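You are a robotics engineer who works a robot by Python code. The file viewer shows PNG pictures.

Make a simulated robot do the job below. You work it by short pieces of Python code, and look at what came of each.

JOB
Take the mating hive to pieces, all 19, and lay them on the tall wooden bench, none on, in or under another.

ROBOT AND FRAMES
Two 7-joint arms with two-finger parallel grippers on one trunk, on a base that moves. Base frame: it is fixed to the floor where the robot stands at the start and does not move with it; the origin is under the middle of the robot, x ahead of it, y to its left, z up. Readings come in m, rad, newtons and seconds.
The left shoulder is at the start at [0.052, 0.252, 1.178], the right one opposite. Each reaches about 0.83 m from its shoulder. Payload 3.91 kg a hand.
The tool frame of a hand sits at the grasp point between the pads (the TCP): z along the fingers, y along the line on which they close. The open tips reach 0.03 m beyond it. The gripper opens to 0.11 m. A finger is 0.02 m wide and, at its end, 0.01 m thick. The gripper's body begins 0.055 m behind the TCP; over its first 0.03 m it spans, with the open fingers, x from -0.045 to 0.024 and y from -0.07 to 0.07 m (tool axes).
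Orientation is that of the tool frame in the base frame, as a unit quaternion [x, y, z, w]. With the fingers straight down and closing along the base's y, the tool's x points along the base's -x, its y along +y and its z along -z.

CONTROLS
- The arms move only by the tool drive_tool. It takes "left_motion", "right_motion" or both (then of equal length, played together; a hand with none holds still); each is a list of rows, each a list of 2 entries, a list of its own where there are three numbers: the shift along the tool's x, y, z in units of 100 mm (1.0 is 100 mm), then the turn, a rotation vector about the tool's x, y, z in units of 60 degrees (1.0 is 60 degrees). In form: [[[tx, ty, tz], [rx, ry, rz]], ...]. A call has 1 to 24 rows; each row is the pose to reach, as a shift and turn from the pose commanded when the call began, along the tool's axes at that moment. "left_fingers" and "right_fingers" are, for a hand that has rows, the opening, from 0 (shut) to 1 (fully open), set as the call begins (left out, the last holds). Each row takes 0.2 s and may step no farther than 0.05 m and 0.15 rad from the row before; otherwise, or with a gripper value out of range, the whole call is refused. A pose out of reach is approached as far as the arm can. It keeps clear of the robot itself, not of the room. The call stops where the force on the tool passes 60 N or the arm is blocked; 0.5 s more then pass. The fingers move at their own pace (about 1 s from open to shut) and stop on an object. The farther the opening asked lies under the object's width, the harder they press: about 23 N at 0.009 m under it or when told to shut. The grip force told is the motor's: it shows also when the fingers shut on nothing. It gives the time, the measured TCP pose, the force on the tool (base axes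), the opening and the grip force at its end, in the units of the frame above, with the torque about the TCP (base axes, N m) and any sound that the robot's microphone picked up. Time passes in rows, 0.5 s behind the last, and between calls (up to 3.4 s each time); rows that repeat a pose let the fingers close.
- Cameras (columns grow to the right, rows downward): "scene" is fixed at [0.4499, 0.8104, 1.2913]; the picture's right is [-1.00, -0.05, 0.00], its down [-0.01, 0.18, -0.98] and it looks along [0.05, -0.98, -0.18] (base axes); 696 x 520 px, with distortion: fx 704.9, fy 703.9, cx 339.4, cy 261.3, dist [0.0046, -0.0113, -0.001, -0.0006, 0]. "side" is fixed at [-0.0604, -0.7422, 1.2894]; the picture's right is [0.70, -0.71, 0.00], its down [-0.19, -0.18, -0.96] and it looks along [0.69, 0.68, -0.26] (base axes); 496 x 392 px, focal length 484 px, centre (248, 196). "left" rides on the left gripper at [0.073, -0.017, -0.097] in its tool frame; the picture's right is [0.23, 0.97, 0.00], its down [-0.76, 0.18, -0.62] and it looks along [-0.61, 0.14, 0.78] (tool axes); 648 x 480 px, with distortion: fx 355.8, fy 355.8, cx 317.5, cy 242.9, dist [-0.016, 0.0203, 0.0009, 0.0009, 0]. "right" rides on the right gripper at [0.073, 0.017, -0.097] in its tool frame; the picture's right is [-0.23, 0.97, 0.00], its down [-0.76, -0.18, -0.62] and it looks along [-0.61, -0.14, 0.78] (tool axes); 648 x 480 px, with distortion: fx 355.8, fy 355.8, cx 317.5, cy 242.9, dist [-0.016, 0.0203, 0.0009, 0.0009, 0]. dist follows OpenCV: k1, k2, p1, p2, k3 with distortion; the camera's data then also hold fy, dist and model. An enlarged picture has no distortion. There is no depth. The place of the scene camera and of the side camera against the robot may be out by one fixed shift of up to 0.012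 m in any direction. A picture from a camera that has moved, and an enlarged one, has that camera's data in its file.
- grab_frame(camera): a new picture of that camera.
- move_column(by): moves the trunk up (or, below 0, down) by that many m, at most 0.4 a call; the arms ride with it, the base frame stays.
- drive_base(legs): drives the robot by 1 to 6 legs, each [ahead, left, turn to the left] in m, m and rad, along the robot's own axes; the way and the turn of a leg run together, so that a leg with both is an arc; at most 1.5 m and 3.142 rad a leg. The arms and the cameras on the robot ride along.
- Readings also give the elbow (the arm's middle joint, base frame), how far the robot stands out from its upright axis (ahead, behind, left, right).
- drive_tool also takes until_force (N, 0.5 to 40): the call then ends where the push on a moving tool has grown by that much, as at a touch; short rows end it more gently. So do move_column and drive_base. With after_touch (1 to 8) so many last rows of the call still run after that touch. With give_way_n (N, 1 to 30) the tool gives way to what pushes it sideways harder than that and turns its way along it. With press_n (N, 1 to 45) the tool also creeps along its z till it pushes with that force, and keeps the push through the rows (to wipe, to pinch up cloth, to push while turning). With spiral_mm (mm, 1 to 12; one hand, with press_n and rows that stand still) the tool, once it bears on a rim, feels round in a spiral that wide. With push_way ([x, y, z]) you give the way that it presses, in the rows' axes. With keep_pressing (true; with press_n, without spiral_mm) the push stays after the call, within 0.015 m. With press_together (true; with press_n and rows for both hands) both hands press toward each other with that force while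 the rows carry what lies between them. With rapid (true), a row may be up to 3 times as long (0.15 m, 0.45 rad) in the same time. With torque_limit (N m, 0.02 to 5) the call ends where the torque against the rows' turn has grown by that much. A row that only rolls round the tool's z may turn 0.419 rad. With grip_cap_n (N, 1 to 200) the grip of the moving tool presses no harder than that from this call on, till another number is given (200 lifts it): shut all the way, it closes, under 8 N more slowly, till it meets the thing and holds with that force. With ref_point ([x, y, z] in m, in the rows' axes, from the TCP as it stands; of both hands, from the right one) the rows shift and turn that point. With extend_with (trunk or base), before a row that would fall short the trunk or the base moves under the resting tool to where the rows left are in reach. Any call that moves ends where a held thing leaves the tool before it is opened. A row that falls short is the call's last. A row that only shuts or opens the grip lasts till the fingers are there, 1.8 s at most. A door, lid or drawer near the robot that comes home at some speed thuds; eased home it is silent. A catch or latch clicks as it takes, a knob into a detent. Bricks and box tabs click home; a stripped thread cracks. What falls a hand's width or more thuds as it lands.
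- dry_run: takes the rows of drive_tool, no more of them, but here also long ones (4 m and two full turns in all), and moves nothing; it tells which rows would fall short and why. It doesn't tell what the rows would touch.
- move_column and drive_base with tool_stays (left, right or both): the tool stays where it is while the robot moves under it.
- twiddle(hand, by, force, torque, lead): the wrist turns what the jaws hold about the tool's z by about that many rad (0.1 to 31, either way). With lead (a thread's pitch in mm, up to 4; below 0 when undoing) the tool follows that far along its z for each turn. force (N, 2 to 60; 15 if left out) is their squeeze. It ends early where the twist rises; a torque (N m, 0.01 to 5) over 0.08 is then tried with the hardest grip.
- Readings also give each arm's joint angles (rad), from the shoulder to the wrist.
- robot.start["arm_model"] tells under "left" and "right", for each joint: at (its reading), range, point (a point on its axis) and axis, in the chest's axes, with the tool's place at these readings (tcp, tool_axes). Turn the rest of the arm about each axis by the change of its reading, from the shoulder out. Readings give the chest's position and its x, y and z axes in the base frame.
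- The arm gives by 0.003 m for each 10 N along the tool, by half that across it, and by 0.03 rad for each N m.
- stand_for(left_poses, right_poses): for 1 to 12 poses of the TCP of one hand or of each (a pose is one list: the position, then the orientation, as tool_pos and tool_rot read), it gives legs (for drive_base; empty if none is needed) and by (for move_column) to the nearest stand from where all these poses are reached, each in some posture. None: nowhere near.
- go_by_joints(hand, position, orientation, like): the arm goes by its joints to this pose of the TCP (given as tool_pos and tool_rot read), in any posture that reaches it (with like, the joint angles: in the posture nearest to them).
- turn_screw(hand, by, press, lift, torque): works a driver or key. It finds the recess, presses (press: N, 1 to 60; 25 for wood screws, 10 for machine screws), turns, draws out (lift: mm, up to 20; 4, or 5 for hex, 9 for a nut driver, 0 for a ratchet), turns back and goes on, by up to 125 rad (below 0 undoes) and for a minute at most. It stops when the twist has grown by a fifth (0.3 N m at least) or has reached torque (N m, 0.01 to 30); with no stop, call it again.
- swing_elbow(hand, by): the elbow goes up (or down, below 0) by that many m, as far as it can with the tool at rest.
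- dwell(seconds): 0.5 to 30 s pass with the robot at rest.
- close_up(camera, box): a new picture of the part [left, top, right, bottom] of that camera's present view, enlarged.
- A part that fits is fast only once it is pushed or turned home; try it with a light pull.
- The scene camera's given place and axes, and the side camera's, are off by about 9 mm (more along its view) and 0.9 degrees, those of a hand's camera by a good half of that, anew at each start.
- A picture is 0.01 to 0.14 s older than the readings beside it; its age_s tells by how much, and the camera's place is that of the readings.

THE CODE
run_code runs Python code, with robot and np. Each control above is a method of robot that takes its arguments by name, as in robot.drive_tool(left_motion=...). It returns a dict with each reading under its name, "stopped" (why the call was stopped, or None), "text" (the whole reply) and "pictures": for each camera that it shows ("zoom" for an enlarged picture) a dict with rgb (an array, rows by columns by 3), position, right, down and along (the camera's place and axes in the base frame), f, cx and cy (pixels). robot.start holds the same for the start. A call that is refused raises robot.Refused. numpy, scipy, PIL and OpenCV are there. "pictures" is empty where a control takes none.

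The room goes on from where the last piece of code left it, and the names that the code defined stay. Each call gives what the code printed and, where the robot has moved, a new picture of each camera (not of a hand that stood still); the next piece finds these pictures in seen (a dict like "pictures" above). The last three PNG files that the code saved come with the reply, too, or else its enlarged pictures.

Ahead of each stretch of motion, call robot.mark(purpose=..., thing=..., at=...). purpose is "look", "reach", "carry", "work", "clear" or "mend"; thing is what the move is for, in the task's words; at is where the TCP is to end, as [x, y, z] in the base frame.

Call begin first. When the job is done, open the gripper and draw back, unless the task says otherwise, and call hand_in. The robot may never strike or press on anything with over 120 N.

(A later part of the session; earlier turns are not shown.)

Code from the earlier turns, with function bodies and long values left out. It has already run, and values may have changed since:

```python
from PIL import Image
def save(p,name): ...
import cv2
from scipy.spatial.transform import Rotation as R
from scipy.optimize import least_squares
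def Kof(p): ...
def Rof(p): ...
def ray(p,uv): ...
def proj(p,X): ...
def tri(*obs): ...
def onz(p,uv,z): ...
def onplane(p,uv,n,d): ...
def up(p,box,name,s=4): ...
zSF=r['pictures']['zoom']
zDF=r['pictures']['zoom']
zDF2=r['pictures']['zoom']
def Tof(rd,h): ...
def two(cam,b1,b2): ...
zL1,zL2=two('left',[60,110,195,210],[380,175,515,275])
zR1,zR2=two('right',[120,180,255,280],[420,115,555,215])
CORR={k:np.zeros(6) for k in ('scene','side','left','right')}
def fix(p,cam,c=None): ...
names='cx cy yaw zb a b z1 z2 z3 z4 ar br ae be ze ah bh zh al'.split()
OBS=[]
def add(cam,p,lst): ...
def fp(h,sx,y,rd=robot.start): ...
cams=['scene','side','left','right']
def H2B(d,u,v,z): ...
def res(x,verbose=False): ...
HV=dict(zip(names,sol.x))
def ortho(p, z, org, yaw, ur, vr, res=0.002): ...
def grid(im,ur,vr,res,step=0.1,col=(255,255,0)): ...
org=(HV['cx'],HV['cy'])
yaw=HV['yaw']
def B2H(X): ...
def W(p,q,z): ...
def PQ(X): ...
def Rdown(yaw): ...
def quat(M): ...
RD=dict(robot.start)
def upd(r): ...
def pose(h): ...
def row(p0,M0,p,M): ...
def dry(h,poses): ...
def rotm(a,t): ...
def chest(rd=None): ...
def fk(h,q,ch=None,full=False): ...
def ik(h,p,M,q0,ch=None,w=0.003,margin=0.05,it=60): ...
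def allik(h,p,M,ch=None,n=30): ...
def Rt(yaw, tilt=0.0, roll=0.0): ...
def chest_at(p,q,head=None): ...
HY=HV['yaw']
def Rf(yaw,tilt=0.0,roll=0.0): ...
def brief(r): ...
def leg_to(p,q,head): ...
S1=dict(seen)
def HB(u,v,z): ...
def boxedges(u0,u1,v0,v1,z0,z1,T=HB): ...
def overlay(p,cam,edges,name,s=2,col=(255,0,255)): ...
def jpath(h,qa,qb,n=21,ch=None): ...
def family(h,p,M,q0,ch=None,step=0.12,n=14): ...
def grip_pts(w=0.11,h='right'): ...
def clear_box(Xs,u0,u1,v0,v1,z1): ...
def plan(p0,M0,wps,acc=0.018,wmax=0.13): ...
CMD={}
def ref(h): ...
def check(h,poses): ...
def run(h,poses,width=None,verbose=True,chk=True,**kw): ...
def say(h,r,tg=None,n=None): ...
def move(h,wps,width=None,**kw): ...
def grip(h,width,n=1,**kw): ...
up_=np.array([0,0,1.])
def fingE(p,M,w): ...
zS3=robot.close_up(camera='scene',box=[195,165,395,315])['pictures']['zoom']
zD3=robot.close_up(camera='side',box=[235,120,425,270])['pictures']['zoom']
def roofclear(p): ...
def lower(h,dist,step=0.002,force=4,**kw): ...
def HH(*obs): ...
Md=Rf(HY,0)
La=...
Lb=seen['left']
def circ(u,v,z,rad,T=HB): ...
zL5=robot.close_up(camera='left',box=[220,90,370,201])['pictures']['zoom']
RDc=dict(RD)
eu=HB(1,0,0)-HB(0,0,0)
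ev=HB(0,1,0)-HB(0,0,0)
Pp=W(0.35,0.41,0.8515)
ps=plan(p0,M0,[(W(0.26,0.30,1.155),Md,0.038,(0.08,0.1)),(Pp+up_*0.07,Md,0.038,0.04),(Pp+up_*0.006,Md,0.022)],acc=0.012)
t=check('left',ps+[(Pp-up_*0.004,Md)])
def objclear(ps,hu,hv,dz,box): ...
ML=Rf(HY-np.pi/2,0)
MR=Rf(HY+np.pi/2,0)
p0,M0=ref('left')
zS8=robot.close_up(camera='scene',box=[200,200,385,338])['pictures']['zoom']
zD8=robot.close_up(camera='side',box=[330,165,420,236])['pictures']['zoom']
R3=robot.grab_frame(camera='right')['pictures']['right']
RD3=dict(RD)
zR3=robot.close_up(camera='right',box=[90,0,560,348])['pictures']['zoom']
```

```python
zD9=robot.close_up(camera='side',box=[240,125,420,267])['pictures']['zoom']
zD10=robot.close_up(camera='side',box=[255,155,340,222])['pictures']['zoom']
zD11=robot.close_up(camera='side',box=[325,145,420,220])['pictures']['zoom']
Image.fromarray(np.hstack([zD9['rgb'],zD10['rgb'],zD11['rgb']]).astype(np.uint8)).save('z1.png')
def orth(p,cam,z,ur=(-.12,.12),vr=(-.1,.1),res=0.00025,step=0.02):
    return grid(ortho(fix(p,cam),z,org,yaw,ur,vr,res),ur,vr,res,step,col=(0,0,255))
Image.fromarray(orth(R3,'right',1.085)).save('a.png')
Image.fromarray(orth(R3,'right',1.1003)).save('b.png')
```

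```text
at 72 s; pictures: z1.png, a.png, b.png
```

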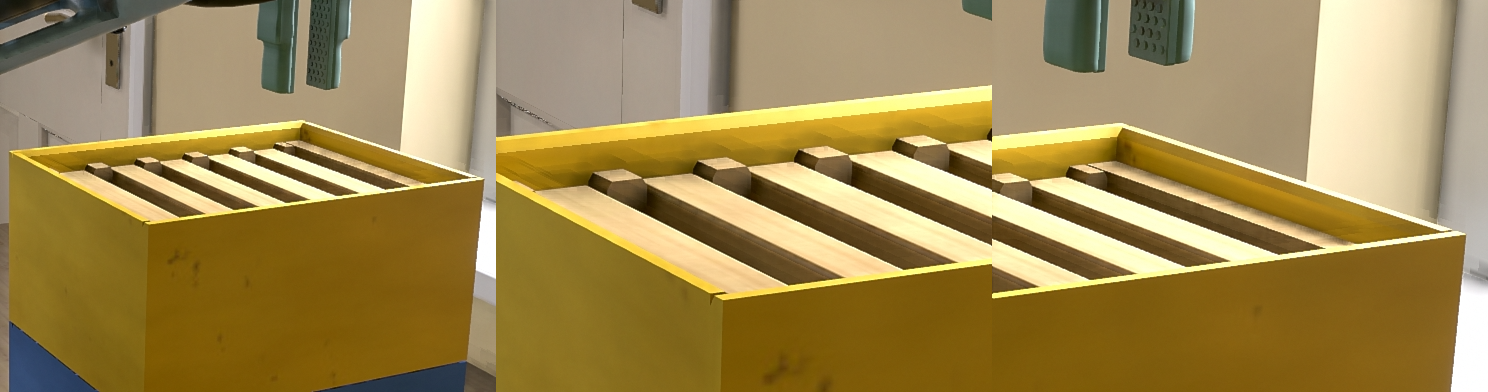

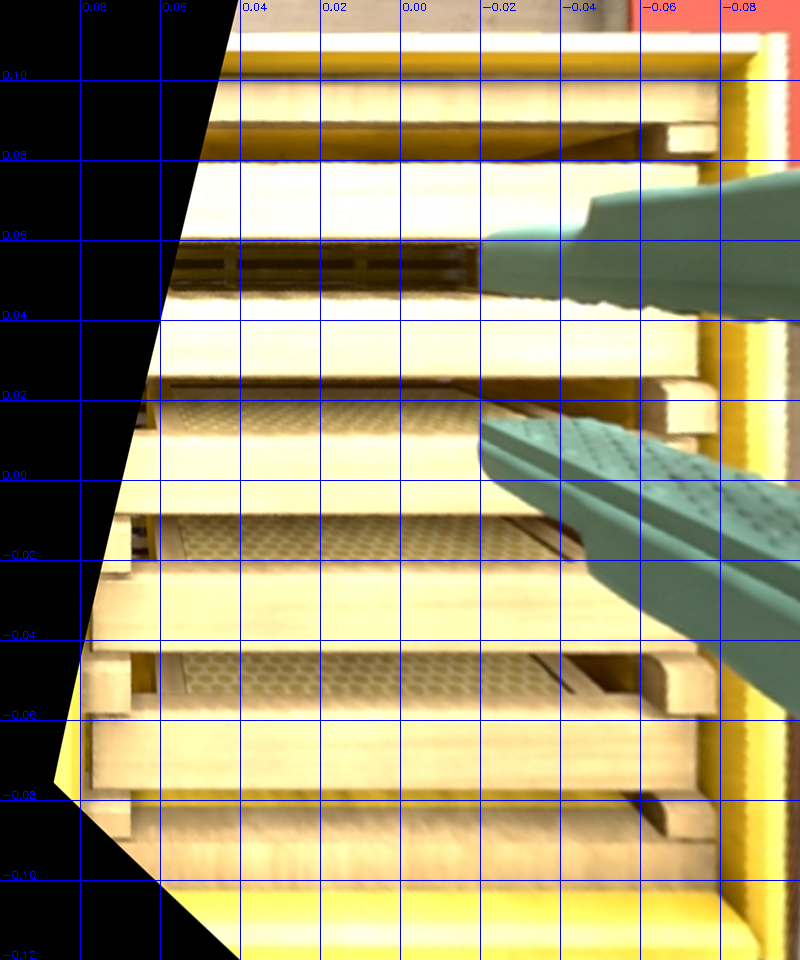

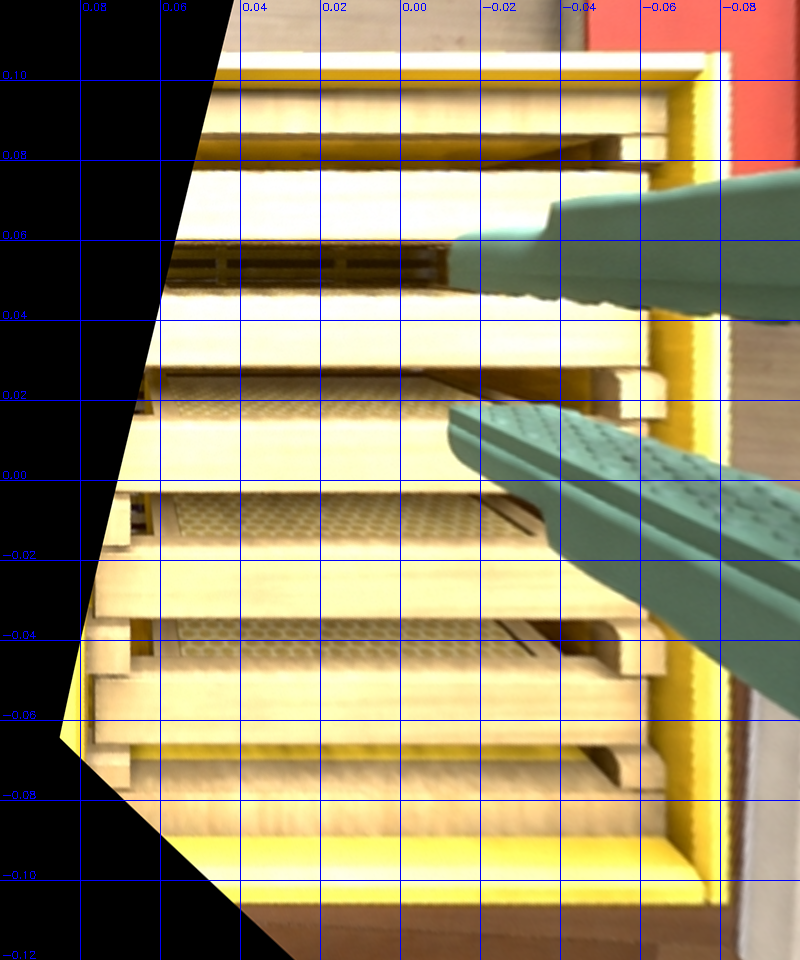

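```python
a=fix(zD10,'side'); b=fix(zD11,'side'); s8=fix(zS8,'scene'); c=fix(R3,'right')
# near top edges of bars as seen by side camera
def uz(p,uvs,zs): 
    return np.array([[B2H(onz(p,uv,z))[0] for z in zs] for uv in uvs]).round(4)
zs=[1.078,1.080,1.082,1.084,1.086,1.088,1.090]
def prof(p,z,v0,v1,ur=(-.11,.11),res=0.0001):
    im=ortho(p,z,org,yaw,ur,(v0,v1),res).astype(float); us=np.arange(ur[1],ur[0],-res)
    return us,im.mean(1)
def edges(p,z,v0,v1,thr=3,ur=(-.11,.11),sig=3):
    from scipy.ndimage import gaussian_filter1d as g
    from scipy.signal import find_peaks
    us,I=prof(p,z,v0,v1,ur); d=-g(I.mean(1),sig,order=1)   # + : brighter toward +u
    pk,_=find_peaks(np.abs(d),height=thr/10,distance=8)
    return [(round(us[i]*1000,1),round(d[i]*10)) for i in pk[::-1]]
print('hand',edges(c,1.084,0.0,0.03,thr=10))
d9=fix(zD9,'side')
for z in (1.080,1.083,1.086):
    print('side',z,edges(d9,z,0.02,0.05,thr=8))
    print('scene',z,edges(s8,z,-0.06,-0.03,thr=8))
```

```text
hand [(np.float64(-103.5), -16), (np.float64(-87.1), -17), (np.float64(-83.7), -12), (np.float64(-82.3), 24), (np.float64(-80.8), -15), (np.float64(-77.9), 73), (np.float64(-57.8), -25), (np.float64(-55.6), -23), (np.float64(-53.1), -11), (np.float64(-50.9), -19), (np.float64(-49.6), 10), (np.float64(-48.4), -18), (np.float64(-46.0), -15), (np.float64(-43.3), 103), (np.float64(-23.3), -27), (np.float64(-21.8), -36), (np.float64(-19.1), -21), (np.float64(-17.3), -14), (np.float64(-15.6), -14), (np.float64(-14.1), -15), (np.float64(-12.7), -14), (np.float64(-11.2), -12), (np.float64(-8.8), 133), (np.float64(11.4), -42), (np.float64(13.7), -14), (np.float64(15.5), -14), (np.float64(16.5), -15), (np.float64(18.1), -16), (np.float64(22.8), -36), (np.float64(24.0), 18), (np.float64(25.9), 127), (np.float64(45.3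), -85), (np.float64(47.1), -93), (np.float64(52.8), -18), (np.float64(55.3), 13), (np.float64(59.4), 74), (np.float64(60.7), 120), (np.float64(79.5), -174), (np.float64(86.7), 18), (np.float64(87.9), -18), (np.float64(90.0), 141), (np.float64(99.2), -52), (np.float64(102.3), 32), (np.float64(104.5), 17), (np.float64(107.5), 116)]
side 1.08 [(np.float64(-75.2), -10), (np.float64(-73.3), 78), (np.float64(-71.6), -9), (np.float64(-52.4), 14), (np.float64(-50.6), -121), (np.float64(-48.2), 11), (np.float64(-38.9), 9), (np.float64(-33.5), 86), (np.float64(-16.8), 11), (np.float64(-14.7), -108), (np.float64(-12.2), 11), (np.float64(2.3), 86), (np.float64(21.1), -103), (np.float64(23.9), 8), (np.float64(34.2), 11), (np.float64(38.0), 82), (np.float64(57.1), -95), (np.float64(70.3), 9), (np.float64(73.8), 76), (np.float64(93.0), -87)]
scene 1.08 [(np.float64(-64.0), -22), (np.float64(-62.4), 106), (np.float64(-57.9), 12), (np.float64(-49.6), 10), (np.float64(-47.8), -140), (np.float64(-46.1), 26), (np.float64(-33.9), 10), (np.float64(-32.3), -14), (np.float64(-30.5), 104), (np.float64(-11.9), -135), (np.float64(-10.1), 24), (np.float64(0.1), -9), (np.float64(1.8), 8), (np.float64(3.3), -12), (np.float64(5.2), 101), (np.float64(24.0), -125), (np.float64(25.8), 23), (np.float64(39.0), -12), (np.float64(41.1), 95), (np.float64(59.9), -116), (np.float64(61.9), 24), (np.float64(71.2), -8), (np.float64(74.7), -11), (np.float64(76.9), 89), (np.float64(95.7), -113), (np.float64(97.9), 22), (np.float64(103.9), 9)]
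side 1.083 [(np.float64(-80.3), -10), (np.float64(-78.4), 74), (np.float64(-74.2), 9), (np.float64(-57.8), 15), (np.float64(-56.0), -123), (np.float64(-53.6), 10), (np.float64(-44.4), 9), (np.float64(-39.1), 84), (np.float64(-22.7), 13), (np.float64(-20.6), -110), (np.float64(-18.1), 11), (np.float64(-7.8), 8), (np.float64(-3.9), 87), (np.float64(14.7), -103), (np.float64(17.4), 9), (np.float64(27.6), 10), (np.float64(31.4), 85), (np.float64(50.2), -95), (np.float64(63.3), 8), (np.float64(66.6), 79), (np.float64(85.5), -87), (np.float64(103.6), 62), (np.float64(106.3), -13)]
scene 1.083 [(np.float64(-70.6), -22), (np.float64(-69.0), 105), (np.float64(-64.5), 10), (np.float64(-56.4), 12), (np.float64(-54.6), -142), (np.float64(-53.0), 25), (np.float64(-41.0), 9), (np.float64(-39.4), -14), (np.float64(-37.6), 105), (np.float64(-21.2), 9), (np.float64(-19.3), -136), (np.float64(-17.5), 24), (np.float64(-4.3), -13), (np.float64(-2.4), 102), (np.float64(16.1), -129), (np.float64(18.0), 24), (np.float64(30.8), -11), (np.float64(32.9), 93), (np.float64(51.5), -120), (np.float64(53.6), 23), (np.float64(60.1), 8), (np.float64(66.0), -10), (np.float64(68.2), 89), (np.float64(86.9), -113), (np.float64(89.0), 21), (np.float64(94.9), 9), (np.float64(104.4), -15), (np.float64(106.7), 89), (np.float64(109.1), -17)]
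side 1.086 [(np.float64(-85.3), -10), (np.float64(-83.5), 74), (np.float64(-81.7), -8), (np.float64(-79.2), 10), (np.float64(-63.4), 15), (np.float64(-61.4), -119), (np.float64(-59.0), 9), (np.float64(-50.1), 8), (np.float64(-44.8), 87), (np.float64(-28.6), 14), (np.float64(-26.5), -109), (np.float64(-24.0), 8), (np.float64(-10.1), 90), (np.float64(8.3), -102), (np.float64(21.0), 10), (np.float64(24.6), 86), (np.float64(43.2), -96), (np.float64(59.5), 80), (np.float64(78.1), -90), (np.float64(95.9), 63), (np.float64(98.6), -13), (np.float64(108.5), -40)]
scene 1.086 [(np.float64(-77.3), -22), (np.float64(-75.7), 104), (np.float64(-63.2), 14), (np.float64(-61.4), -138), (np.float64(-59.8), 25), (np.float64(-48.1), 10), (np.float64(-46.5), -14), (np.float64(-44.8), 110), (np.float64(-42.8), -11), (np.float64(-28.5), 8), (np.float64(-26.6), -132), (np.float64(-24.8), 24), (np.float64(-13.5), 8), (np.float64(-11.9), -14), (np.float64(-10.0), 106), (np.float64(8.2), -126), (np.float64(10.1), 22), (np.float64(22.7), -10), (np.float64(24.7), 98), (np.float64(43.1), -118), (np.float64(45.1), 21), (np.float64(57.3), -9), (np.float64(59.5), 90), (np.float64(77.9), -113), (np.float64(80.1), 20), (np.float64(95.2), -17), (np.float64(97.5), 91), (np.float64(99.8), -18), (np.float64(103.6), -16), (np.float64(109.4), -21)]
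at 72 s; pictures: none, as the robot has not moved
```

```python
zR4=robot.close_up(camera='right',box=[250,150,390,254])['pictures']['zoom']
zR5=robot.close_up(camera='right',box=[385,195,493,275])['pictures']['zoom']
zR6=robot.close_up(camera='right',box=[110,240,218,320])['pictures']['zoom']
p,M=pose('right')
save(zR4,'z1.png'); save(zR5,'z2.png'); save(zR6,'z3.png')
w=RD['right_width']
print(proj(fix(zR4,'right'),[p+M@np.array([sx*.01,sy*w/2,.03]) for sy in(-1,1) for sx in (1,-1)]))
print(proj(fix(zR5,'right'),[HB(HV['a'],-HV['b'],1.1003)]),proj(fix(zR6,'right'),[HB(-HV['a'],-HV['b'],1.1003)]))
```

```text
[[183.1784 130.7476]
 [244.1619 319.621 ]
 [424.1886  79.218 ]
 [466.4799 276.2824]]
[[454.8743 337.9965]] [[178.2191 402.297 ]]
at 72 s; pictures: z1.png, z2.png, z3.png
```

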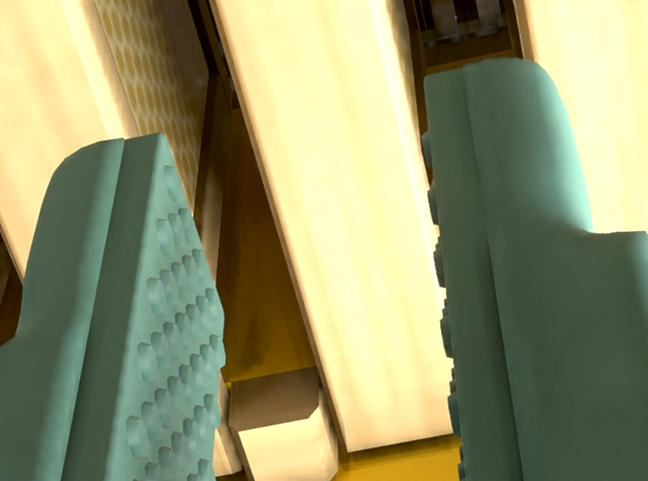

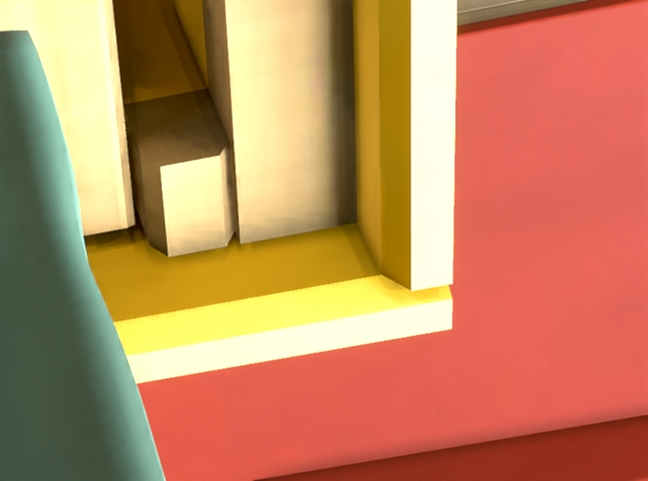

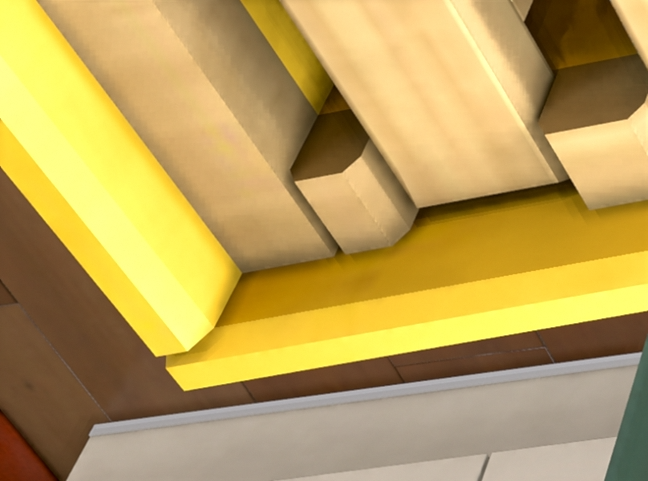

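```python
names2=names+['zt','dw']
add('right',zR5,[('a,-b,zt',(452,329))]); add('right',zR6,[('-a,-b,zt',(185,391))])
add('scene',zS3,[('-a,b,zt',(478,353)),('-a,-b,zt',(619,297)),('a,-b,zt',(234,272)),('a,b,zt',(50,323))])
add('side',zD3,[('-a,b,zt',(22,157)),('-a,-b,zt',(153,225)),('a,-b,zt',(472,183))])
add('side',zD11,[('a,-b,zt',(473,234)),('a,b,zt',(128,124))])
def half(uv): return ((uv[0]+0.5)/2-0.5,(uv[1]+0.5)/2-0.5)
LO=[] # line observations: cam, pic, exprA, exprB, uv
def addl(cam,p,ea,eb,uvs):
    for uv in uvs: LO.append((cam,p,ea,eb,uv))
def edge_obs(cam,p,ea,eb,ts,rad=4,thr=6):
    d=dict(HV); d.setdefault('zt',1.1003); q=fix(p,cam); A_=H2B(d,*eval(ea,{},d)); B_=H2B(d,*eval(eb,{},d))
    im=cv2.GaussianBlur(np.asarray(p['rgb']).astype(np.float32),(0,0),0.6); out=[]
    for t in ts:
        X=A_+(B_-A_)*t; uv=proj(q,[X,X+(B_-A_)*1e-3]); dd=uv[1]-uv[0]; dd/=np.linalg.norm(dd); n=np.array([-dd[1],dd[0]])
        if not(6<uv[0,0]<im.shape[1]-6 and 6<uv[0,1]<im.shape[0]-6): continue
        s=np.arange(-rad,rad+.01,.1); G=uv[0]+s[:,None,None]*n+np.arange(-2,3)[None,:,None]*dd
        I=cv2.remap(im,G[...,0].astype(np.float32),G[...,1].astype(np.float32),cv2.INTER_CUBIC).mean(1)
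        g=np.linalg.norm(I[10:]-I[:-10],axis=1); i=g.argmax()
        if g[i]>thr and 0<i<len(g)-1: out.append(tuple(uv[0]+s[i+5]*n))
    addl(cam,p,ea,eb,out); return len(out)
T=lambda a,b,n=6: np.linspace(a,b,n)
print(edge_obs('right',R3,'a,-b,zt','a,b,zt',T(.03,.75)),edge_obs('right',R3,'-a,-b,zt','-a,b,zt',T(.05,.6)),
 edge_obs('left',Lb,'a,b,zt','-a,b,zt',T(.35,.65),5),edge_obs('left',Lb,'a,-b,zt','-a,-b,zt',T(.3,.7),5),edge_obs('left',Lb,'-a,b,zt','-a,-b,zt',T(.65,.95,4),5),
 edge_obs('left',La,'a,b,z3','-a,b,z3',T(.4,.97),6),edge_obs('left',La,'a,b,z2','-a,b,z2',T(.4,.97),3),edge_obs('left',La,'-a,b,z2','-a,b,zt',T(.1,.75),5),edge_obs('left',La,'-a,b,zt','-a,-b,zt',T(.1,.8),6),
 edge_obs('left',S1['left'],'a,b,zb','-a,b,zb',T(.03,.9),3),edge_obs('left',S1['left'],'a,b,zb','a,b,z3',T(.05,.7),3),
 edge_obs('right',S1['right'],'-a,b,z3','-a,-b,z3',T(.05,.95),3),edge_obs('right',S1['right'],'-al,b,zb','-al,-b,zb',T(.05,.95),3),edge_obs('right',S1['right'],'-a,b,z2','-a,b,z3',T(.1,.95,4),3))
add('left',La,[('-al,b,z1',(378,122.5))]); add('left',Lb,[('-a,-b,zt',(389,331))])
FO2=[]
def addf(cam,p,h,rd,lst):
    P,M=Tof(rd,h)
    for (sx,sy,th),uv in lst: FO2.append((cam,p,P,M,rd[h+'_width'],sx,sy,th,uv))
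st=robot.start
addf('left',zL1,'left',st,[((1,-1,0),(341,93)),((-1,-1,0),(363,342))]); addf('left',zL2,'left',st,[((1,1,0),(305,107)),((-1,1,0),(201,301))])
addf('right',zR1,'right',st,[((1,-1,0),(292,99)),((-1,-1,0),(390,275))]); addf('right',zR2,'right',st,[((1,1,0),(205,123)),((-1,1,0),(200,343))])
addf('right',zR4,'right',RD3,[((1,-1,0),(164,132)),((1,1,0),(424,77))])
addf('left',zL5,'left',RDc,[((1,-1,0),(73,272)),((1,1,0),(581,384))])
addf('scene',zSF,'left',st,[((-1,1,0),(165,476)),((1,1,.009),(353,483)),((-1,-1,0),(129,415))]); addf('scene',zSF,'right',st,[((-1,-1,0),(468,206)),((-1,1,0),(518,207)),((1,1,.009),(588,208))])
addf('side',zDF,'right',st,[((-1,1,0),(170,267)),((1,1,0),(116,268)),((1,-1,0),(373,274))]); addf('side',zDF2,'left',st,[((1,-1,0),(236,335)),((-1,1,0),(172,329))])
addf('side',zD11,'right',RD3,[((1,1,0),(137,57)),((-1,1,0),(185,66))][:0])
def res2(x,verbose=False):
    d=dict(zip(names2,x)); n0=len(names2); C={k:x[n0+6*i:n0+6*i+6] for i,k in enumerate(cams)}; fw=x[-1]
    out=[]; cache={}
    def F(p,cam):
        if id(p) not in cache: cache[id(p)]=fix(p,cam,C[cam])
        return cache[id(p)]
    for cam,p,e,uv in OBS:
        r=proj(F(p,cam),H2B(d,*eval(e,{},d)))[0]-uv; out+=list(r/(1.5 if p['f']<1500 else 2))
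        if verbose and np.abs(r).max()>2.5: print(cam,e,r.round(1))
    for cam,p,ea,eb,uv in LO:
        q=F(p,cam); o,v=ray(q,uv); A_=H2B(d,*eval(ea,{},d)); B_=H2B(d,*eval(eb,{},d)); n=np.cross(A_-o,B_-o); r=n@v/np.linalg.norm(n)*p['f']; out.append(r/1.5)
        if verbose and abs(r)>1.5: print('line',cam,ea,eb,round(r,1))
    for cam,p,P,M,w,sx,sy,th,uv in FO2:
        X=P+M@np.array([sx*fw,sy*(w/2+d['dw']+th),0.03]); r=proj(F(p,cam),X)[0]-uv; out+=list(r/3)
        if verbose: print('finger',cam,w,sx,sy,r.round(1))
    for k in cams:
        s=1 if k in('scene','side') else .8
        out+=list(C[k]/(s*np.array([.008,.008,.012,.012,.012,.012])))
    out.append((d['zb']-0.8218)/0.0005)
    return np.array(out)
x1=np.r_[[HV[n] for n in names],1.1003,0.0008,np.concatenate([CORR[k] for k in cams]),0.01]
sol2=least_squares(res2,x1,loss='soft_l1',x_scale=1e-3); res2(sol2.x,True)
HV2=dict(zip(names2,sol2.x)); print({k:round(float(v),4) for k,v in HV2.items()},sol2.x[-1])
for i,k in enumerate(cams): print(k,sol2.x[len(names2)+6*i:len(names2)+6*i+6],CORR[k])
```

```text
6 6 6 5 4 0 0 6 5 4 5 6 6 4
finger left 0.11 1 -1 [-1.4 -2.4]
finger left 0.11 -1 -1 [-0.3  0.1]
finger left 0.11 1 1 [-1.7 -5.4]
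finger left 0.11 -1 1 [-1.9 -1.8]
finger right 0.1101 1 -1 [-5.1 -1.8]
finger right 0.1101 -1 -1 [-2.1  1. ]
finger right 0.1101 1 1 [-1.2 -3.9]
finger right 0.1101 -1 1 [-1.   1.9]
finger right 0.0207 1 -1 [9.7 0.8]
finger right 0.0207 1 1 [5.4 1.2]
finger left 0.0406 1 -1 [13.4 12.9]
finger left 0.0406 1 1 [14.9  9.3]
finger scene 0.11 -1 1 [5.4 0.2]
finger scene 0.11 1 1 [-2.2 -1. ]
finger scene 0.11 -1 -1 [-1.1  1.1]
finger scene 0.1101 -1 -1 [ 0.3 -0. ]
finger scene 0.1101 -1 1 [0.2 0.8]
finger scene 0.1101 1 1 [-0.2 -0.5]
finger side 0.1101 -1 1 [0.6 0.4]
finger side 0.1101 1 1 [-1.  -0.1]
finger side 0.1101 1 -1 [ 1.6 -0.5]
finger side 0.11 1 -1 [0.2 2.4]
finger side 0.11 -1 1 [0.6 1.2]
{'cx': 0.5614, 'cy': -0.3162, 'yaw': -0.3743, 'zb': 0.8217, 'a': 0.1077, 'b': 0.0844, 'z1': 0.8506, 'z2': 0.8804, 'z3': 0.9901, 'z4': 1.0821, 'ar': 0.1169, 'br': 0.0937, 'ae': 0.1226, 'be': 0.102, 'ze': 1.1193, 'ah': 0.1158, 'bh': 0.0077, 'zh': 1.1752, 'al': 0.1423, 'zt': 1.0997, 'dw': 0.0008} 0.009973363714490167
scene [ 0.0049  0.0057 -0.0059  0.0124  0.0093  0.0071] [ 0.0053  0.0055 -0.0021  0.0128  0.0095  0.0073]
side [-0.0008  0.0031 -0.0093 -0.0042  0.0127  0.0014] [-0.0007  0.0029 -0.0079 -0.0042  0.0126  0.0009]
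left [ 0.0083 -0.0009  0.0166  0.0019  0.0043 -0.0009] [ 0.0084 -0.0018  0.0183 -0.0009  0.0019 -0.0027]
right [ 0.0004 -0.0016  0.002  -0.0076 -0.0053  0.0015] [ 0.0002 -0.0019  0.0037 -0.008  -0.0054  0.0017]
at 72 s; pictures: none, as the robot has not moved
```

```python
for i,k in enumerate(cams): CORR[k]=sol2.x[len(names2)+6*i:len(names2)+6*i+6]
HV.update(HV2); org=(HV['cx'],HV['cy']); yaw=HY=HV['yaw']; ZB=0.8217
eu=HB(1,0,0)-HB(0,0,0); ev=HB(0,1,0)-HB(0,0,0)
ML=Rf(HY-np.pi/2,0); MR=Rf(HY+np.pi/2,0); Md=Rf(HY,0)
print('hand',[(float(a),b) for a,b in edges(fix(R3,'right'),1.085,0.0,0.03,thr=60)])
ZT=1.085
# the commanded pose, as far as it can be told from the last readings
p,M=pose('right'); pc,Mc=CMD['right']; print((p-pc)*1000,R.from_matrix(M@Mc.T).as_rotvec())
CMD['right']=(pc+np.array([-0.001,-0.0015,0]),R.from_rotvec([0.003,-0.004,-0.001]).as_matrix()@Mc)
Pg=HB(0.035,0,ZT-0.014+0.03)
robot.mark(purpose='reach',thing='fourth frame of the upper box',at=list(Pg))
r=move('right',[(HB(0.035,0,1.14),MR,0.025,0.01),(HB(0.035,0,ZT+0.034),MR,0.015)],width=0.0245)
print(B2H(pose('right')[0]))
zz=robot.close_up(camera='right',box=[230,130,410,263])['pictures']['zoom']; save(zz,'z1.png')
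```

```text
hand [(-78.4, 73), (-43.8, 103), (-9.1, 133), (25.6, 127), (45.1, -84), (47.0, -93), (59.2, 74), (60.6, 120), (79.5, -174), (89.9, 141), (107.5, 116)]
[-1.4599 -2.8526 -0.3   ] [ 0.0045 -0.0066 -0.0017]
right n=4 t=73.6 stop=None pq=[0.2335 0.0012 1.1183] F=[0.4, -1.4, 0.2] T=[-0.01, -0.01, -0.02] w=0.0246 g=0.1 q=[ 2.24  0.34 -1.56  1.39 -1.34  1.71 -0.56] err=[ 1.3 -1.9 -0.7] rot=[ 0.0033  0.0023 -0.0027] | right joints allow a turn about the tool's z of: [3.665, -2.443]
[ 0.0369 -0.0013  1.1183]
at 74 s; pictures: scene, right, side, z1.png
```

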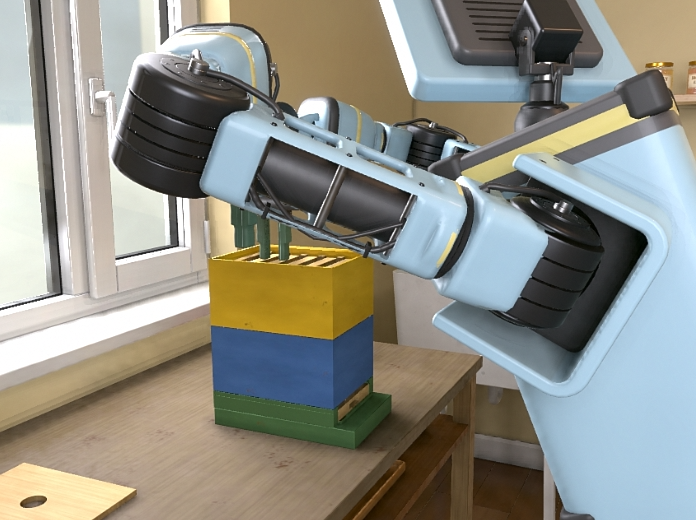

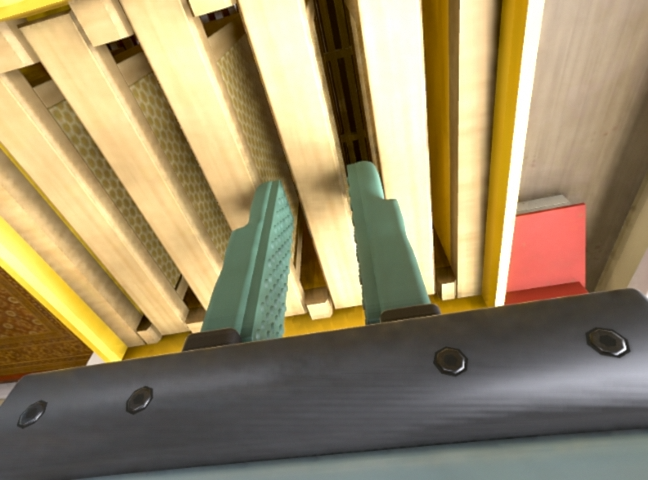

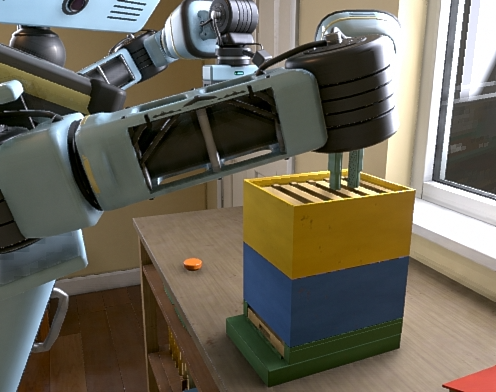

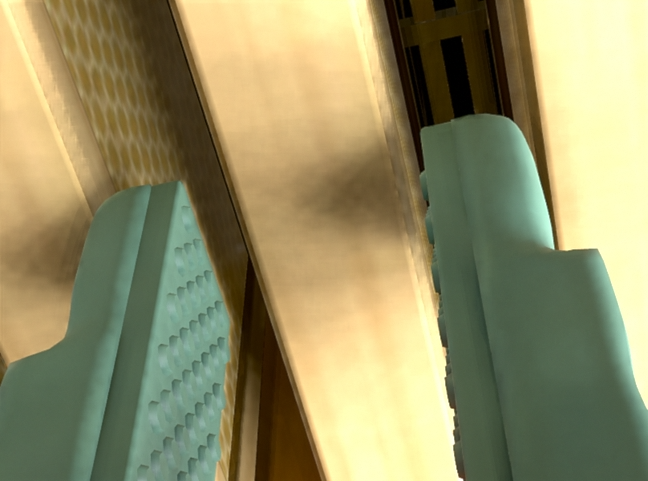

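```python
def tipu(zp,h,uvs):
    c=fix(zp,h); p,M=pose(h); return [ (np.round(M.T@(X-p)*1000,1), round(B2H(X)[0]*1000,1)) for X in [onplane(c,uv,M[:,0],M[:,0]@p+0.01) for uv in uvs]]
print(tipu(zz,'right',[(183,181),(421,128)]))
print([(float(a),b) for a,b in edges(fix(seen['right'],'right'),1.085,0.02,0.04,thr=25)])
# Kalman filter on the offset between my record of the commanded pose and the true one
COV={h:np.diag([1.5e-3**2]*3+[0.004**2]*3) for h in('left','right')}
def skew(v): return np.array([[0,-v[2],v[1]],[v[2],0,-v[0]],[-v[1],v[0],0]])
def kf(h,pfrom,free=True):
    pc,Mc=CMD[h]; F=np.eye(6); F[:3,3:]=-skew(pc-pfrom)
    P=F@COV[h]@F.T+np.diag([1e-4**2]*3+[2e-4**2]*3)
    if free:
        p,M=pose(h); z=np.r_[p-pc,R.from_matrix(M@Mc.T).as_rotvec()]
        Rn=np.diag([1.1e-3**2]*3+[0.003**2]*3); K=P@np.linalg.inv(P+Rn); x=K@z; P=(np.eye(6)-K)@P
        CMD[h]=(pc+x[:3],R.from_rotvec(x[3:]).as_matrix()@Mc)
    COV[h]=P
def run(h,poses,width=None,verbose=True,chk=True,free=True,**kw):
    if chk:
        t=check(h,poses)
        if 'every row is in reach' not in t: raise RuntimeError(t)
    k=int(np.ceil(len(poses)/24)); m=int(np.ceil(len(poses)/k))
    for i in range(0,len(poses),m):
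        ch=poses[i:i+m]; p0,M0=ref(h); a={h+'_motion':[row(p0,M0,p,M) for p,M in ch]}
        if width is not None and i==0: a[h+'_fingers']=float(np.clip(width/0.11,0,1))
        r=upd(robot.drive_tool(**a,**kw))
        if r['stopped']:
            p,M=pose(h); Pl=np.array([p0]+[c[0] for c in ch]); best=None
            for j in range(len(ch)):
                d=Pl[j+1]-Pl[j]; t=np.clip((p-Pl[j])@d/max(d@d,1e-12),0,1); X=Pl[j]+t*d
                if best is None or np.linalg.norm(X-p)<best[0]: best=(np.linalg.norm(X-p),X,ch[j][1],d/max(np.linalg.norm(d),1e-9))
            CMD[h]=(best[1],best[2]); COV[h][:3,:3]+=0.001**2*np.outer(best[3],best[3]); break
        CMD[h]=(np.array(ch[-1][0]),ch[-1][1])
        moved=np.linalg.norm(CMD[h][0]-p0)>0.01
        kf(h,p0,free and moved and np.linalg.norm(r[h+'_ft_force'])<3)
    if verbose: say(h,r,poses[-1],len(poses))
    return r
def ref(h):
    p,M=pose(h)
    if h in CMD:
        pc,Mc=CMD[h]
        if np.linalg.norm(pc-p)<0.008 and R.from_matrix(Mc.T@M).magnitude()<0.06: return pc,Mc
    print('ref reset',h); return p,M
def say(h,r,tg=None,n=None):
    p,M=pose(h)
    s=f"{h} n={n} t={r.get('time_s')} pq={PQ(p).round(4)} uv={(B2H(p)[:2]*1000).round(1)} F={r.get(h+'_ft_force')} T={r.get(h+'_ft_torque')} w={r.get(h+'_width')} g={r.get(h+'_finger_force')} q={np.round(r.get(h+'_joint angles'),2)}"
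    if tg is not None:
        e=p-tg[0]; s+=f" err(u,v,z)={(np.array([e@eu,e@ev,e[2]])*1000).round(1)} rot={R.from_matrix(M@tg[1].T).as_rotvec().round(3)}"
    if r.get('stopped'): s+=' STOP: '+r['stopped'][:90]
    for k in r:
        if k not in robot.start and 'allow a turn' not in k and 'stopped in row' not in k and not('mean force' in k and not k.startswith(h)): s+=f' | {k}: {r[k]}'
    print(s)
pc,Mc=CMD['right']; CMD['right']=(pc+np.array([0,-0.0014,-0.0008]),R.from_rotvec([0.002,0,-0.0015]).as_matrix()@Mc); COV['right']=np.diag([0.7e-3**2]*3+[0.002**2]*3)
print(B2H(CMD['right'][0]))
```

```text
[(array([ 10. , -13.9,  27.8]), np.float64(22.9)), (array([10. , 12.4, 28.3]), np.float64(49.2))]
[(-79.8, 29), (-77.7, 69), (-57.2, -33), (-42.9, 100), (-22.9, -40), (-8.1, 130), (11.7, -44), (12.9, -33), (26.9, 122), (46.2, -106), (47.9, -98), (59.0, 86), (60.6, -30), (61.9, 151), (80.7, -206), (91.7, 175), (102.0, -52), (104.2, 47)]
[ 0.0355 -0.0013  1.1182]
at 74 s; pictures: none, as the robot has not moved
```

```python
p0,M0=ref('right'); Pg=p0.copy(); Pg[2]=ZT-0.014+0.03
r=run('right',[(p0+(Pg-p0)*t,M0) for t in (0.2,0.45,0.7,0.9,1)],until_force=6,chk=False)
if not r['stopped']:
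    r=grip('right',0.0)
    if r['right_width']>0.012:
        zg=pose('right')[0][2]
        robot.mark(purpose='carry',thing='fourth frame of the upper box',at=list(W(0.2,-0.23,0.93)))
        p0,M0=ref('right')
        r=move('right',[(p0+up_*0.02,M0,0.01),(p0+up_*0.125,M0,0.03)])
        zD=robot.close_up(camera='side',box=[270,80,420,200])['pictures']['zoom']; save(zD,'z1.png')
        zS=robot.close_up(camera='scene',box=[200,150,380,285])['pictures']['zoom']; save(zS,'z2.png')
```

```text
right n=5 t=75.1 pq=[0.2314 0.0025 1.101 ] uv=[34.9  0.2] F=[-0.3, 0.1, -0.2] T=[0.01, 0.03, -0.02] w=0.0246 g=0.0 q=[ 2.21  0.35 -1.59  1.4  -1.35  1.67 -0.55] err(u,v,z)=[-0.6  1.5  0. ] rot=[0.001 0.002 0.   ]
right n=1 t=75.6 pq=[0.2314 0.0025 1.1014] uv=[34.9  0.2] F=[0.3, 0.8, 0.6] T=[-0.02, -0.04, 0.01] w=0.0193 g=23.1 q=[ 2.21  0.35 -1.59  1.4  -1.35  1.67 -0.55] err(u,v,z)=[-0.4  1.   0.4] rot=[-0.     0.003 -0.001] | right_mean force: [0.08, -0.11, 0.46]
right n=7 t=77.5 pq=[0.2305 0.0031 1.2248] uv=[34.   0.8] F=[0.4, -0.1, -0.2] T=[0.0, -0.03, 0.04] w=0.0193 g=22.6 q=[ 2.43  0.26 -1.57  1.17 -1.19  1.85 -0.65] err(u,v,z)=[-1.3  1.7 -1.2] rot=[ 0.001  0.002 -0.001]
at 77 s; pictures: scene, right, side, z1.png, z2.png
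```

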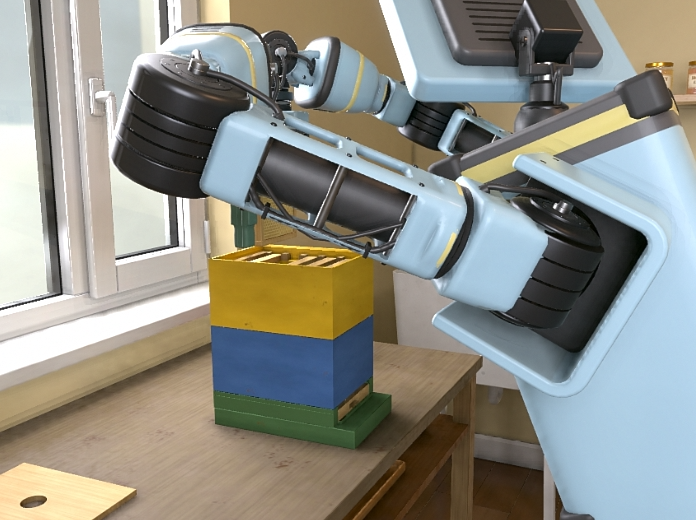

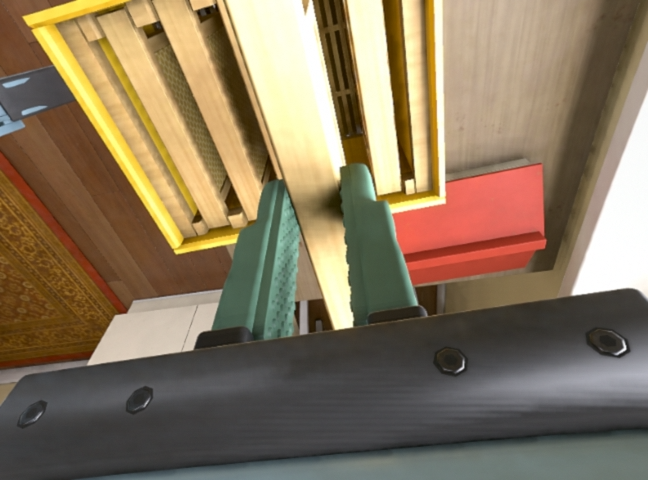

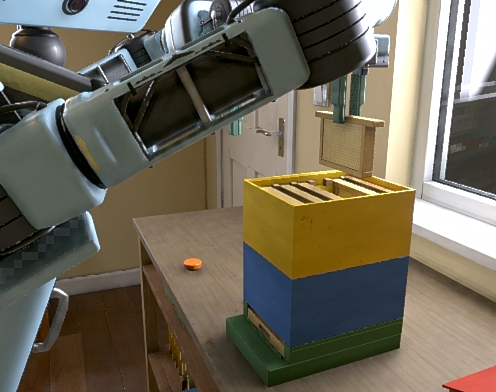

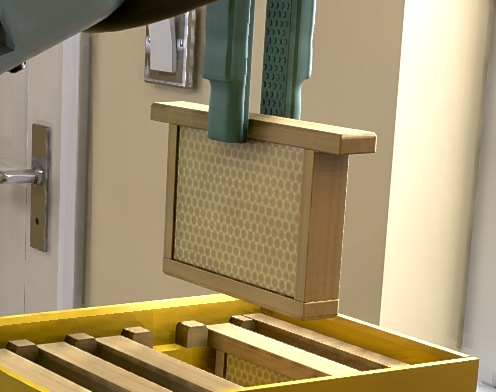

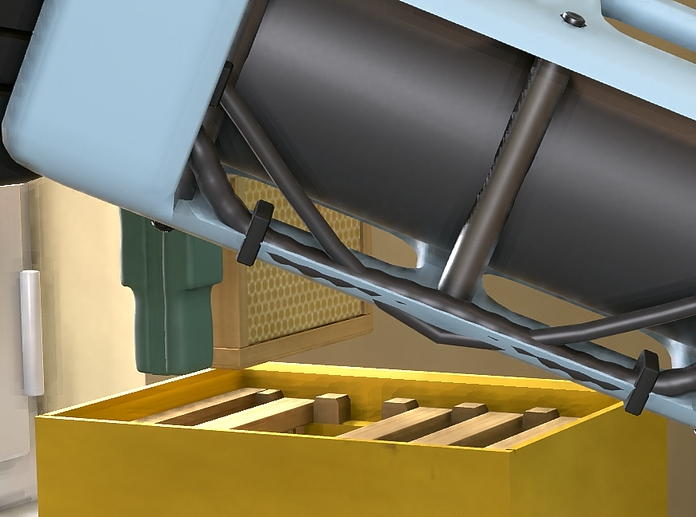

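```python
c=fix(zD,'side'); p,M=pose('right'); u0=B2H(p)[0]-0.010
for n,uv in [('top left',(151,104)),('top right',(341,135)),('lug bottom right',(340,154)),('bottom left',(163,271)),('bottom right',(304,320)),('side bar top right',(314,152))]:
    print(n,B2H(onplane(c,uv,eu,eu@HB(u0,0,0))).round(4))
print(p,zg)
```

```text
top left [0.024  0.0778 1.2073]
top right [ 0.024  -0.0764  1.2078]
lug bottom right [ 0.024  -0.0766  1.1995]
bottom left [0.024  0.0598 1.1218]
bottom right [ 0.024  -0.0595  1.1211]
side bar top right [ 0.024  -0.0586  1.1983]
[ 0.5934 -0.3279  1.2248] 1.1014
at 77 s; pictures: none, as the robot has not moved
```

```python
FH=0.087
def carry_frame(h,name,pp,qq,below,Mt,vmax=0.045):
    # below: TCP height over the frame's foot
    Pp=W(pp,qq,ZB+below); p0,M0=ref(h)
    robot.mark(purpose='carry',thing=name,at=list(Pp))
    top=Pp.copy(); top[2]=p0[2]
    r=move(h,[(top,Mt,vmax,(0.035,0.05)),(Pp+up_*0.03,Mt,vmax,0.0),(Pp+up_*0.004,Mt,0.016)])
    if r['stopped']: return r
    return lower(h,0.009,0.0015,3)
r=carry_frame('right','fourth frame of the upper box',0.235,-0.225,0.1034,MR)
```

```text
right n=15 t=80.9 pq=[ 0.2358 -0.2247  0.9301] uv=[  28.5 -227. ] F=[0.4, 0.8, -0.1] T=[-0.03, -0.02, 0.01] w=0.0193 g=23.1 q=[ 2.04  0.85 -1.82  1.57 -1.53  1.37 -0.92] err(u,v,z)=[0.8 0.3 1. ] rot=[ 0.003  0.002 -0.003]
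right n=6 t=82.5 pq=[ 0.2364 -0.2252  0.9265] uv=[  29.1 -227.5] F=[0.0, -0.2, -0.2] T=[0.01, 0.01, 0.02] w=0.0193 g=23.0 q=[ 2.03  0.85 -1.82  1.57 -1.53  1.37 -0.92] err(u,v,z)=[ 1.3 -0.3  6.2] rot=[ 0.003  0.002 -0.001] STOP: stopped in row 5 (right hand): the force on the tool changed by as much as was asked; the
at 82 s; pictures: scene, right, side
```

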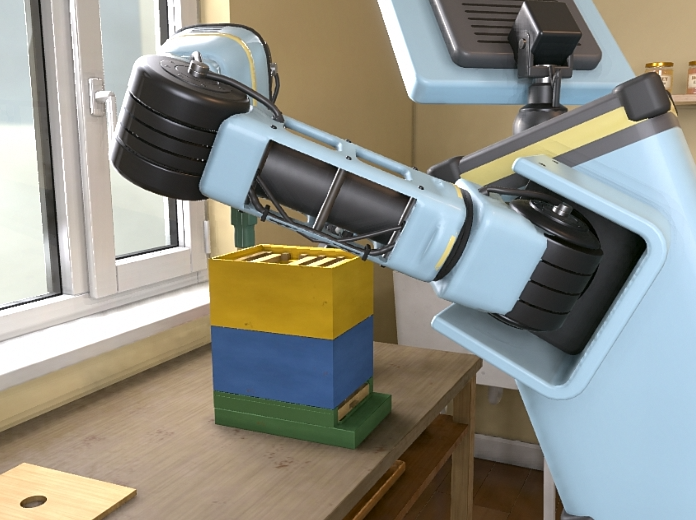

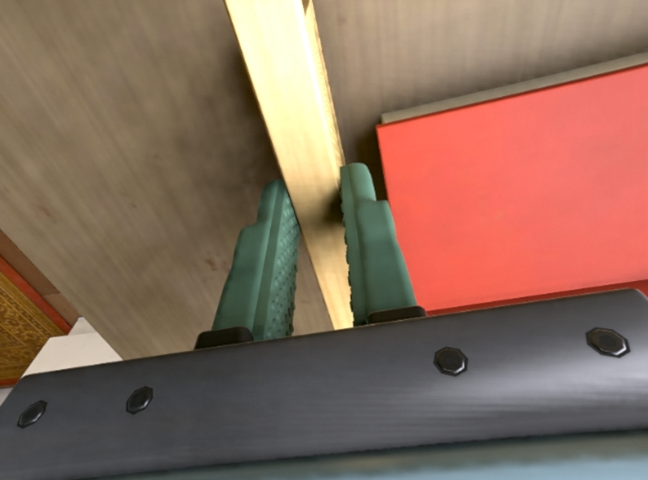

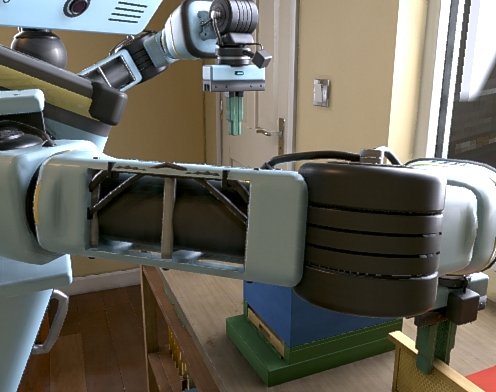

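```python
def release(h,name,w=0.031):
    p0,M0=ref(h); robot.mark(purpose='clear',thing=name,at=list(p0+up_*0.035))
    grip(h,w,verbose=False); return move(h,[(p0+up_*0.035,M0,0.025)],verbose=False)
def to_hover(h,name,u,ztip,zrim,w,Mt,v=0.0):
    p0,M0=ref(h); Pg=HB(u,v,ztip+0.03); zc=zrim+0.03+0.03
    robot.mark(purpose='reach',thing=name,at=list(Pg-up_*0.015))
    a=p0.copy(); a[2]=zc; a[:2]+= (Pg-p0)[:2]*0.12; b=Pg.copy(); b[2]=zc
    return move(h,[(a,Mt,0.045,(0.07,0.06)),(b,Mt,0.045,(0.03,0.025)),(Pg,Mt,0.014)],width=w)
r=release('right','fourth frame of the upper box')
r=to_hover('right','far end frame of the upper box',0.0694,1.0915,1.10,0.0225,MR)
zz=robot.close_up(camera='right',box=[250,130,400,241])['pictures']['zoom']; save(zz,'z1.png')
zD=robot.close_up(camera='side',box=[320,145,420,224])['pictures']['zoom']; save(zD,'z2.png')
```

```text
right n=13 t=86.8 pq=[0.2666 0.0054 1.1196] uv=[70.2  1.4] F=[-0.1, 0.4, 0.4] T=[0.01, 0.03, -0.01] w=0.0221 g=0.0 q=[ 2.28  0.26 -1.65  1.19 -1.3   1.68 -0.68] err(u,v,z)=[ 0.8  1.4 -1.9] rot=[ 0.002  0.004 -0.003]
at 87 s; pictures: scene, right, side, z1.png, z2.png
```

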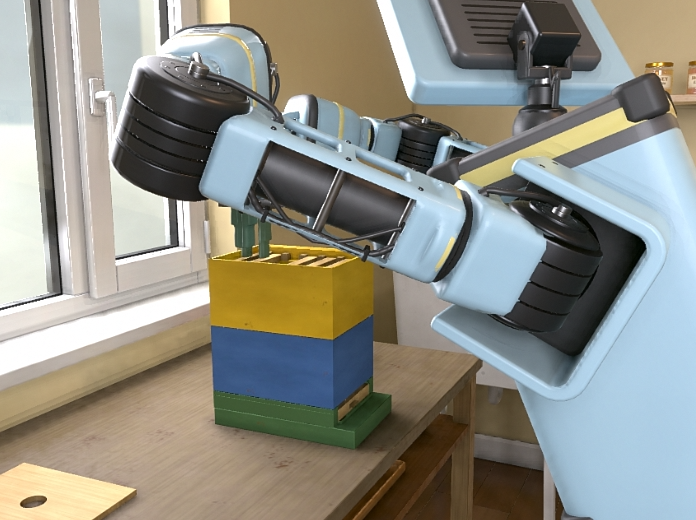

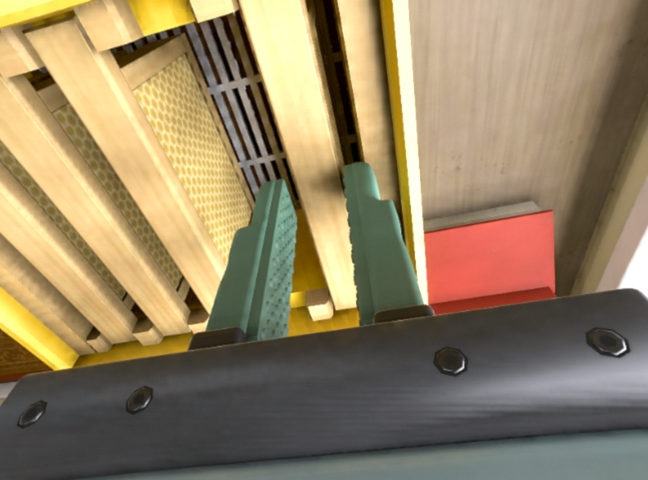

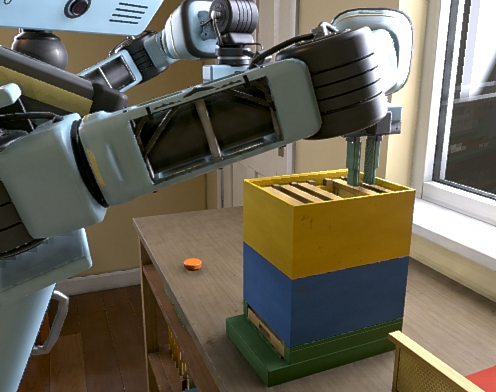

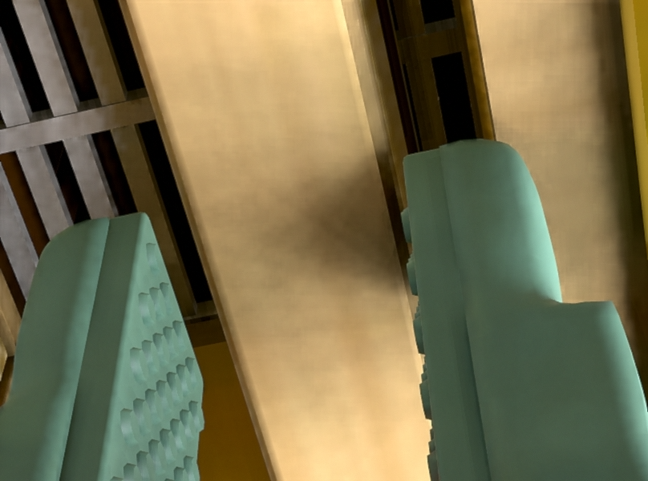

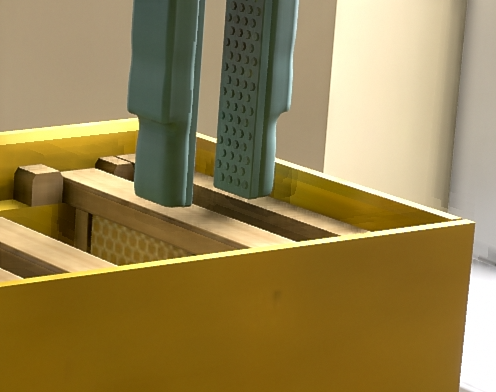

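```python
print(tipu(zz,'right',[(146,213),(404,157),(444,146)]))
c=fix(zz,'right'); p,M=pose('right')
print('back',[ (np.round(M.T@(X-p)*1000,1), round(B2H(X)[0]*1000,1)) for X in [onplane(c,uv,M[:,0],M[:,0]@p+0.007) for uv in [(500,143),(524,160),(540,200),(558,285)]]])
print('bar',[(float(a),b) for a,b in edges(c,1.085,0.015,0.025,thr=8,ur=(0.052,0.095))])
print('ledge',[(float(a),b) for a,b in edges(c,1.0888,0.015,0.025,thr=8,ur=(0.075,0.1))])
print(B2H(CMD['right'][0]))
```

```text
[(array([ 10. , -11.8,  27.5]), np.float64(58.3)), (array([10. , 11.7, 27.7]), np.float64(81.9)), (array([10. , 15.3, 28.2]), np.float64(85.4))]
back [(array([ 7. , 20.2, 32.3]), np.float64(90.3)), (array([ 7. , 21.9, 28.3]), np.float64(92.1)), (array([ 7. , 22.4, 20.8]), np.float64(92.6)), (array([ 7. , 22.2,  7.3]), np.float64(92.4))]
bar [(53.9, -85), (55.9, 65), (56.8, -16), (58.3, -48), (60.3, 91), (61.1, 90), (77.2, -9), (78.3, 10), (79.1, -55), (80.5, -78), (81.9, -49), (82.8, 8), (85.7, -14), (90.0, 91)]
ledge [(78.5, 15), (79.3, -59), (80.7, -90), (82.1, -58), (82.9, 9), (84.6, 8), (85.7, -18), (90.0, 114), (94.5, -9), (99.4, -28)]
[0.0696 0.0002 1.1208]
at 87 s; pictures: none, as the robot has not moved
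```

```python
p0,M0=ref('right'); a=p0-eu*0.001; z0=pose('right')[0][2]
ps=[(a-up_*d,M0) for d in (0.0,0.0015,0.003,0.0045,0.006,0.008,0.010,0.012,0.0135)]
r=run('right',ps,until_force=10,chk=False,free=False)
zz=robot.close_up(camera='right',box=[250,130,400,241])['pictures']['zoom']; save(zz,'z1.png')
zD=robot.close_up(camera='side',box=[320,145,420,224])['pictures']['zoom']; save(zD,'z2.png')
```

```text
right n=9 t=88.9 pq=[0.2651 0.0034 1.1071] uv=[68.6 -0.6] F=[0.2, 0.5, -0.4] T=[0.01, -0.04, 0.0] w=0.0221 g=0.0 q=[ 2.27  0.27 -1.67  1.22 -1.29  1.65 -0.67] err(u,v,z)=[ 0.  -0.8 -0.2] rot=[ 0.003  0.002 -0.001]
at 89 s; pictures: scene, right, side, z1.png, z2.png
```

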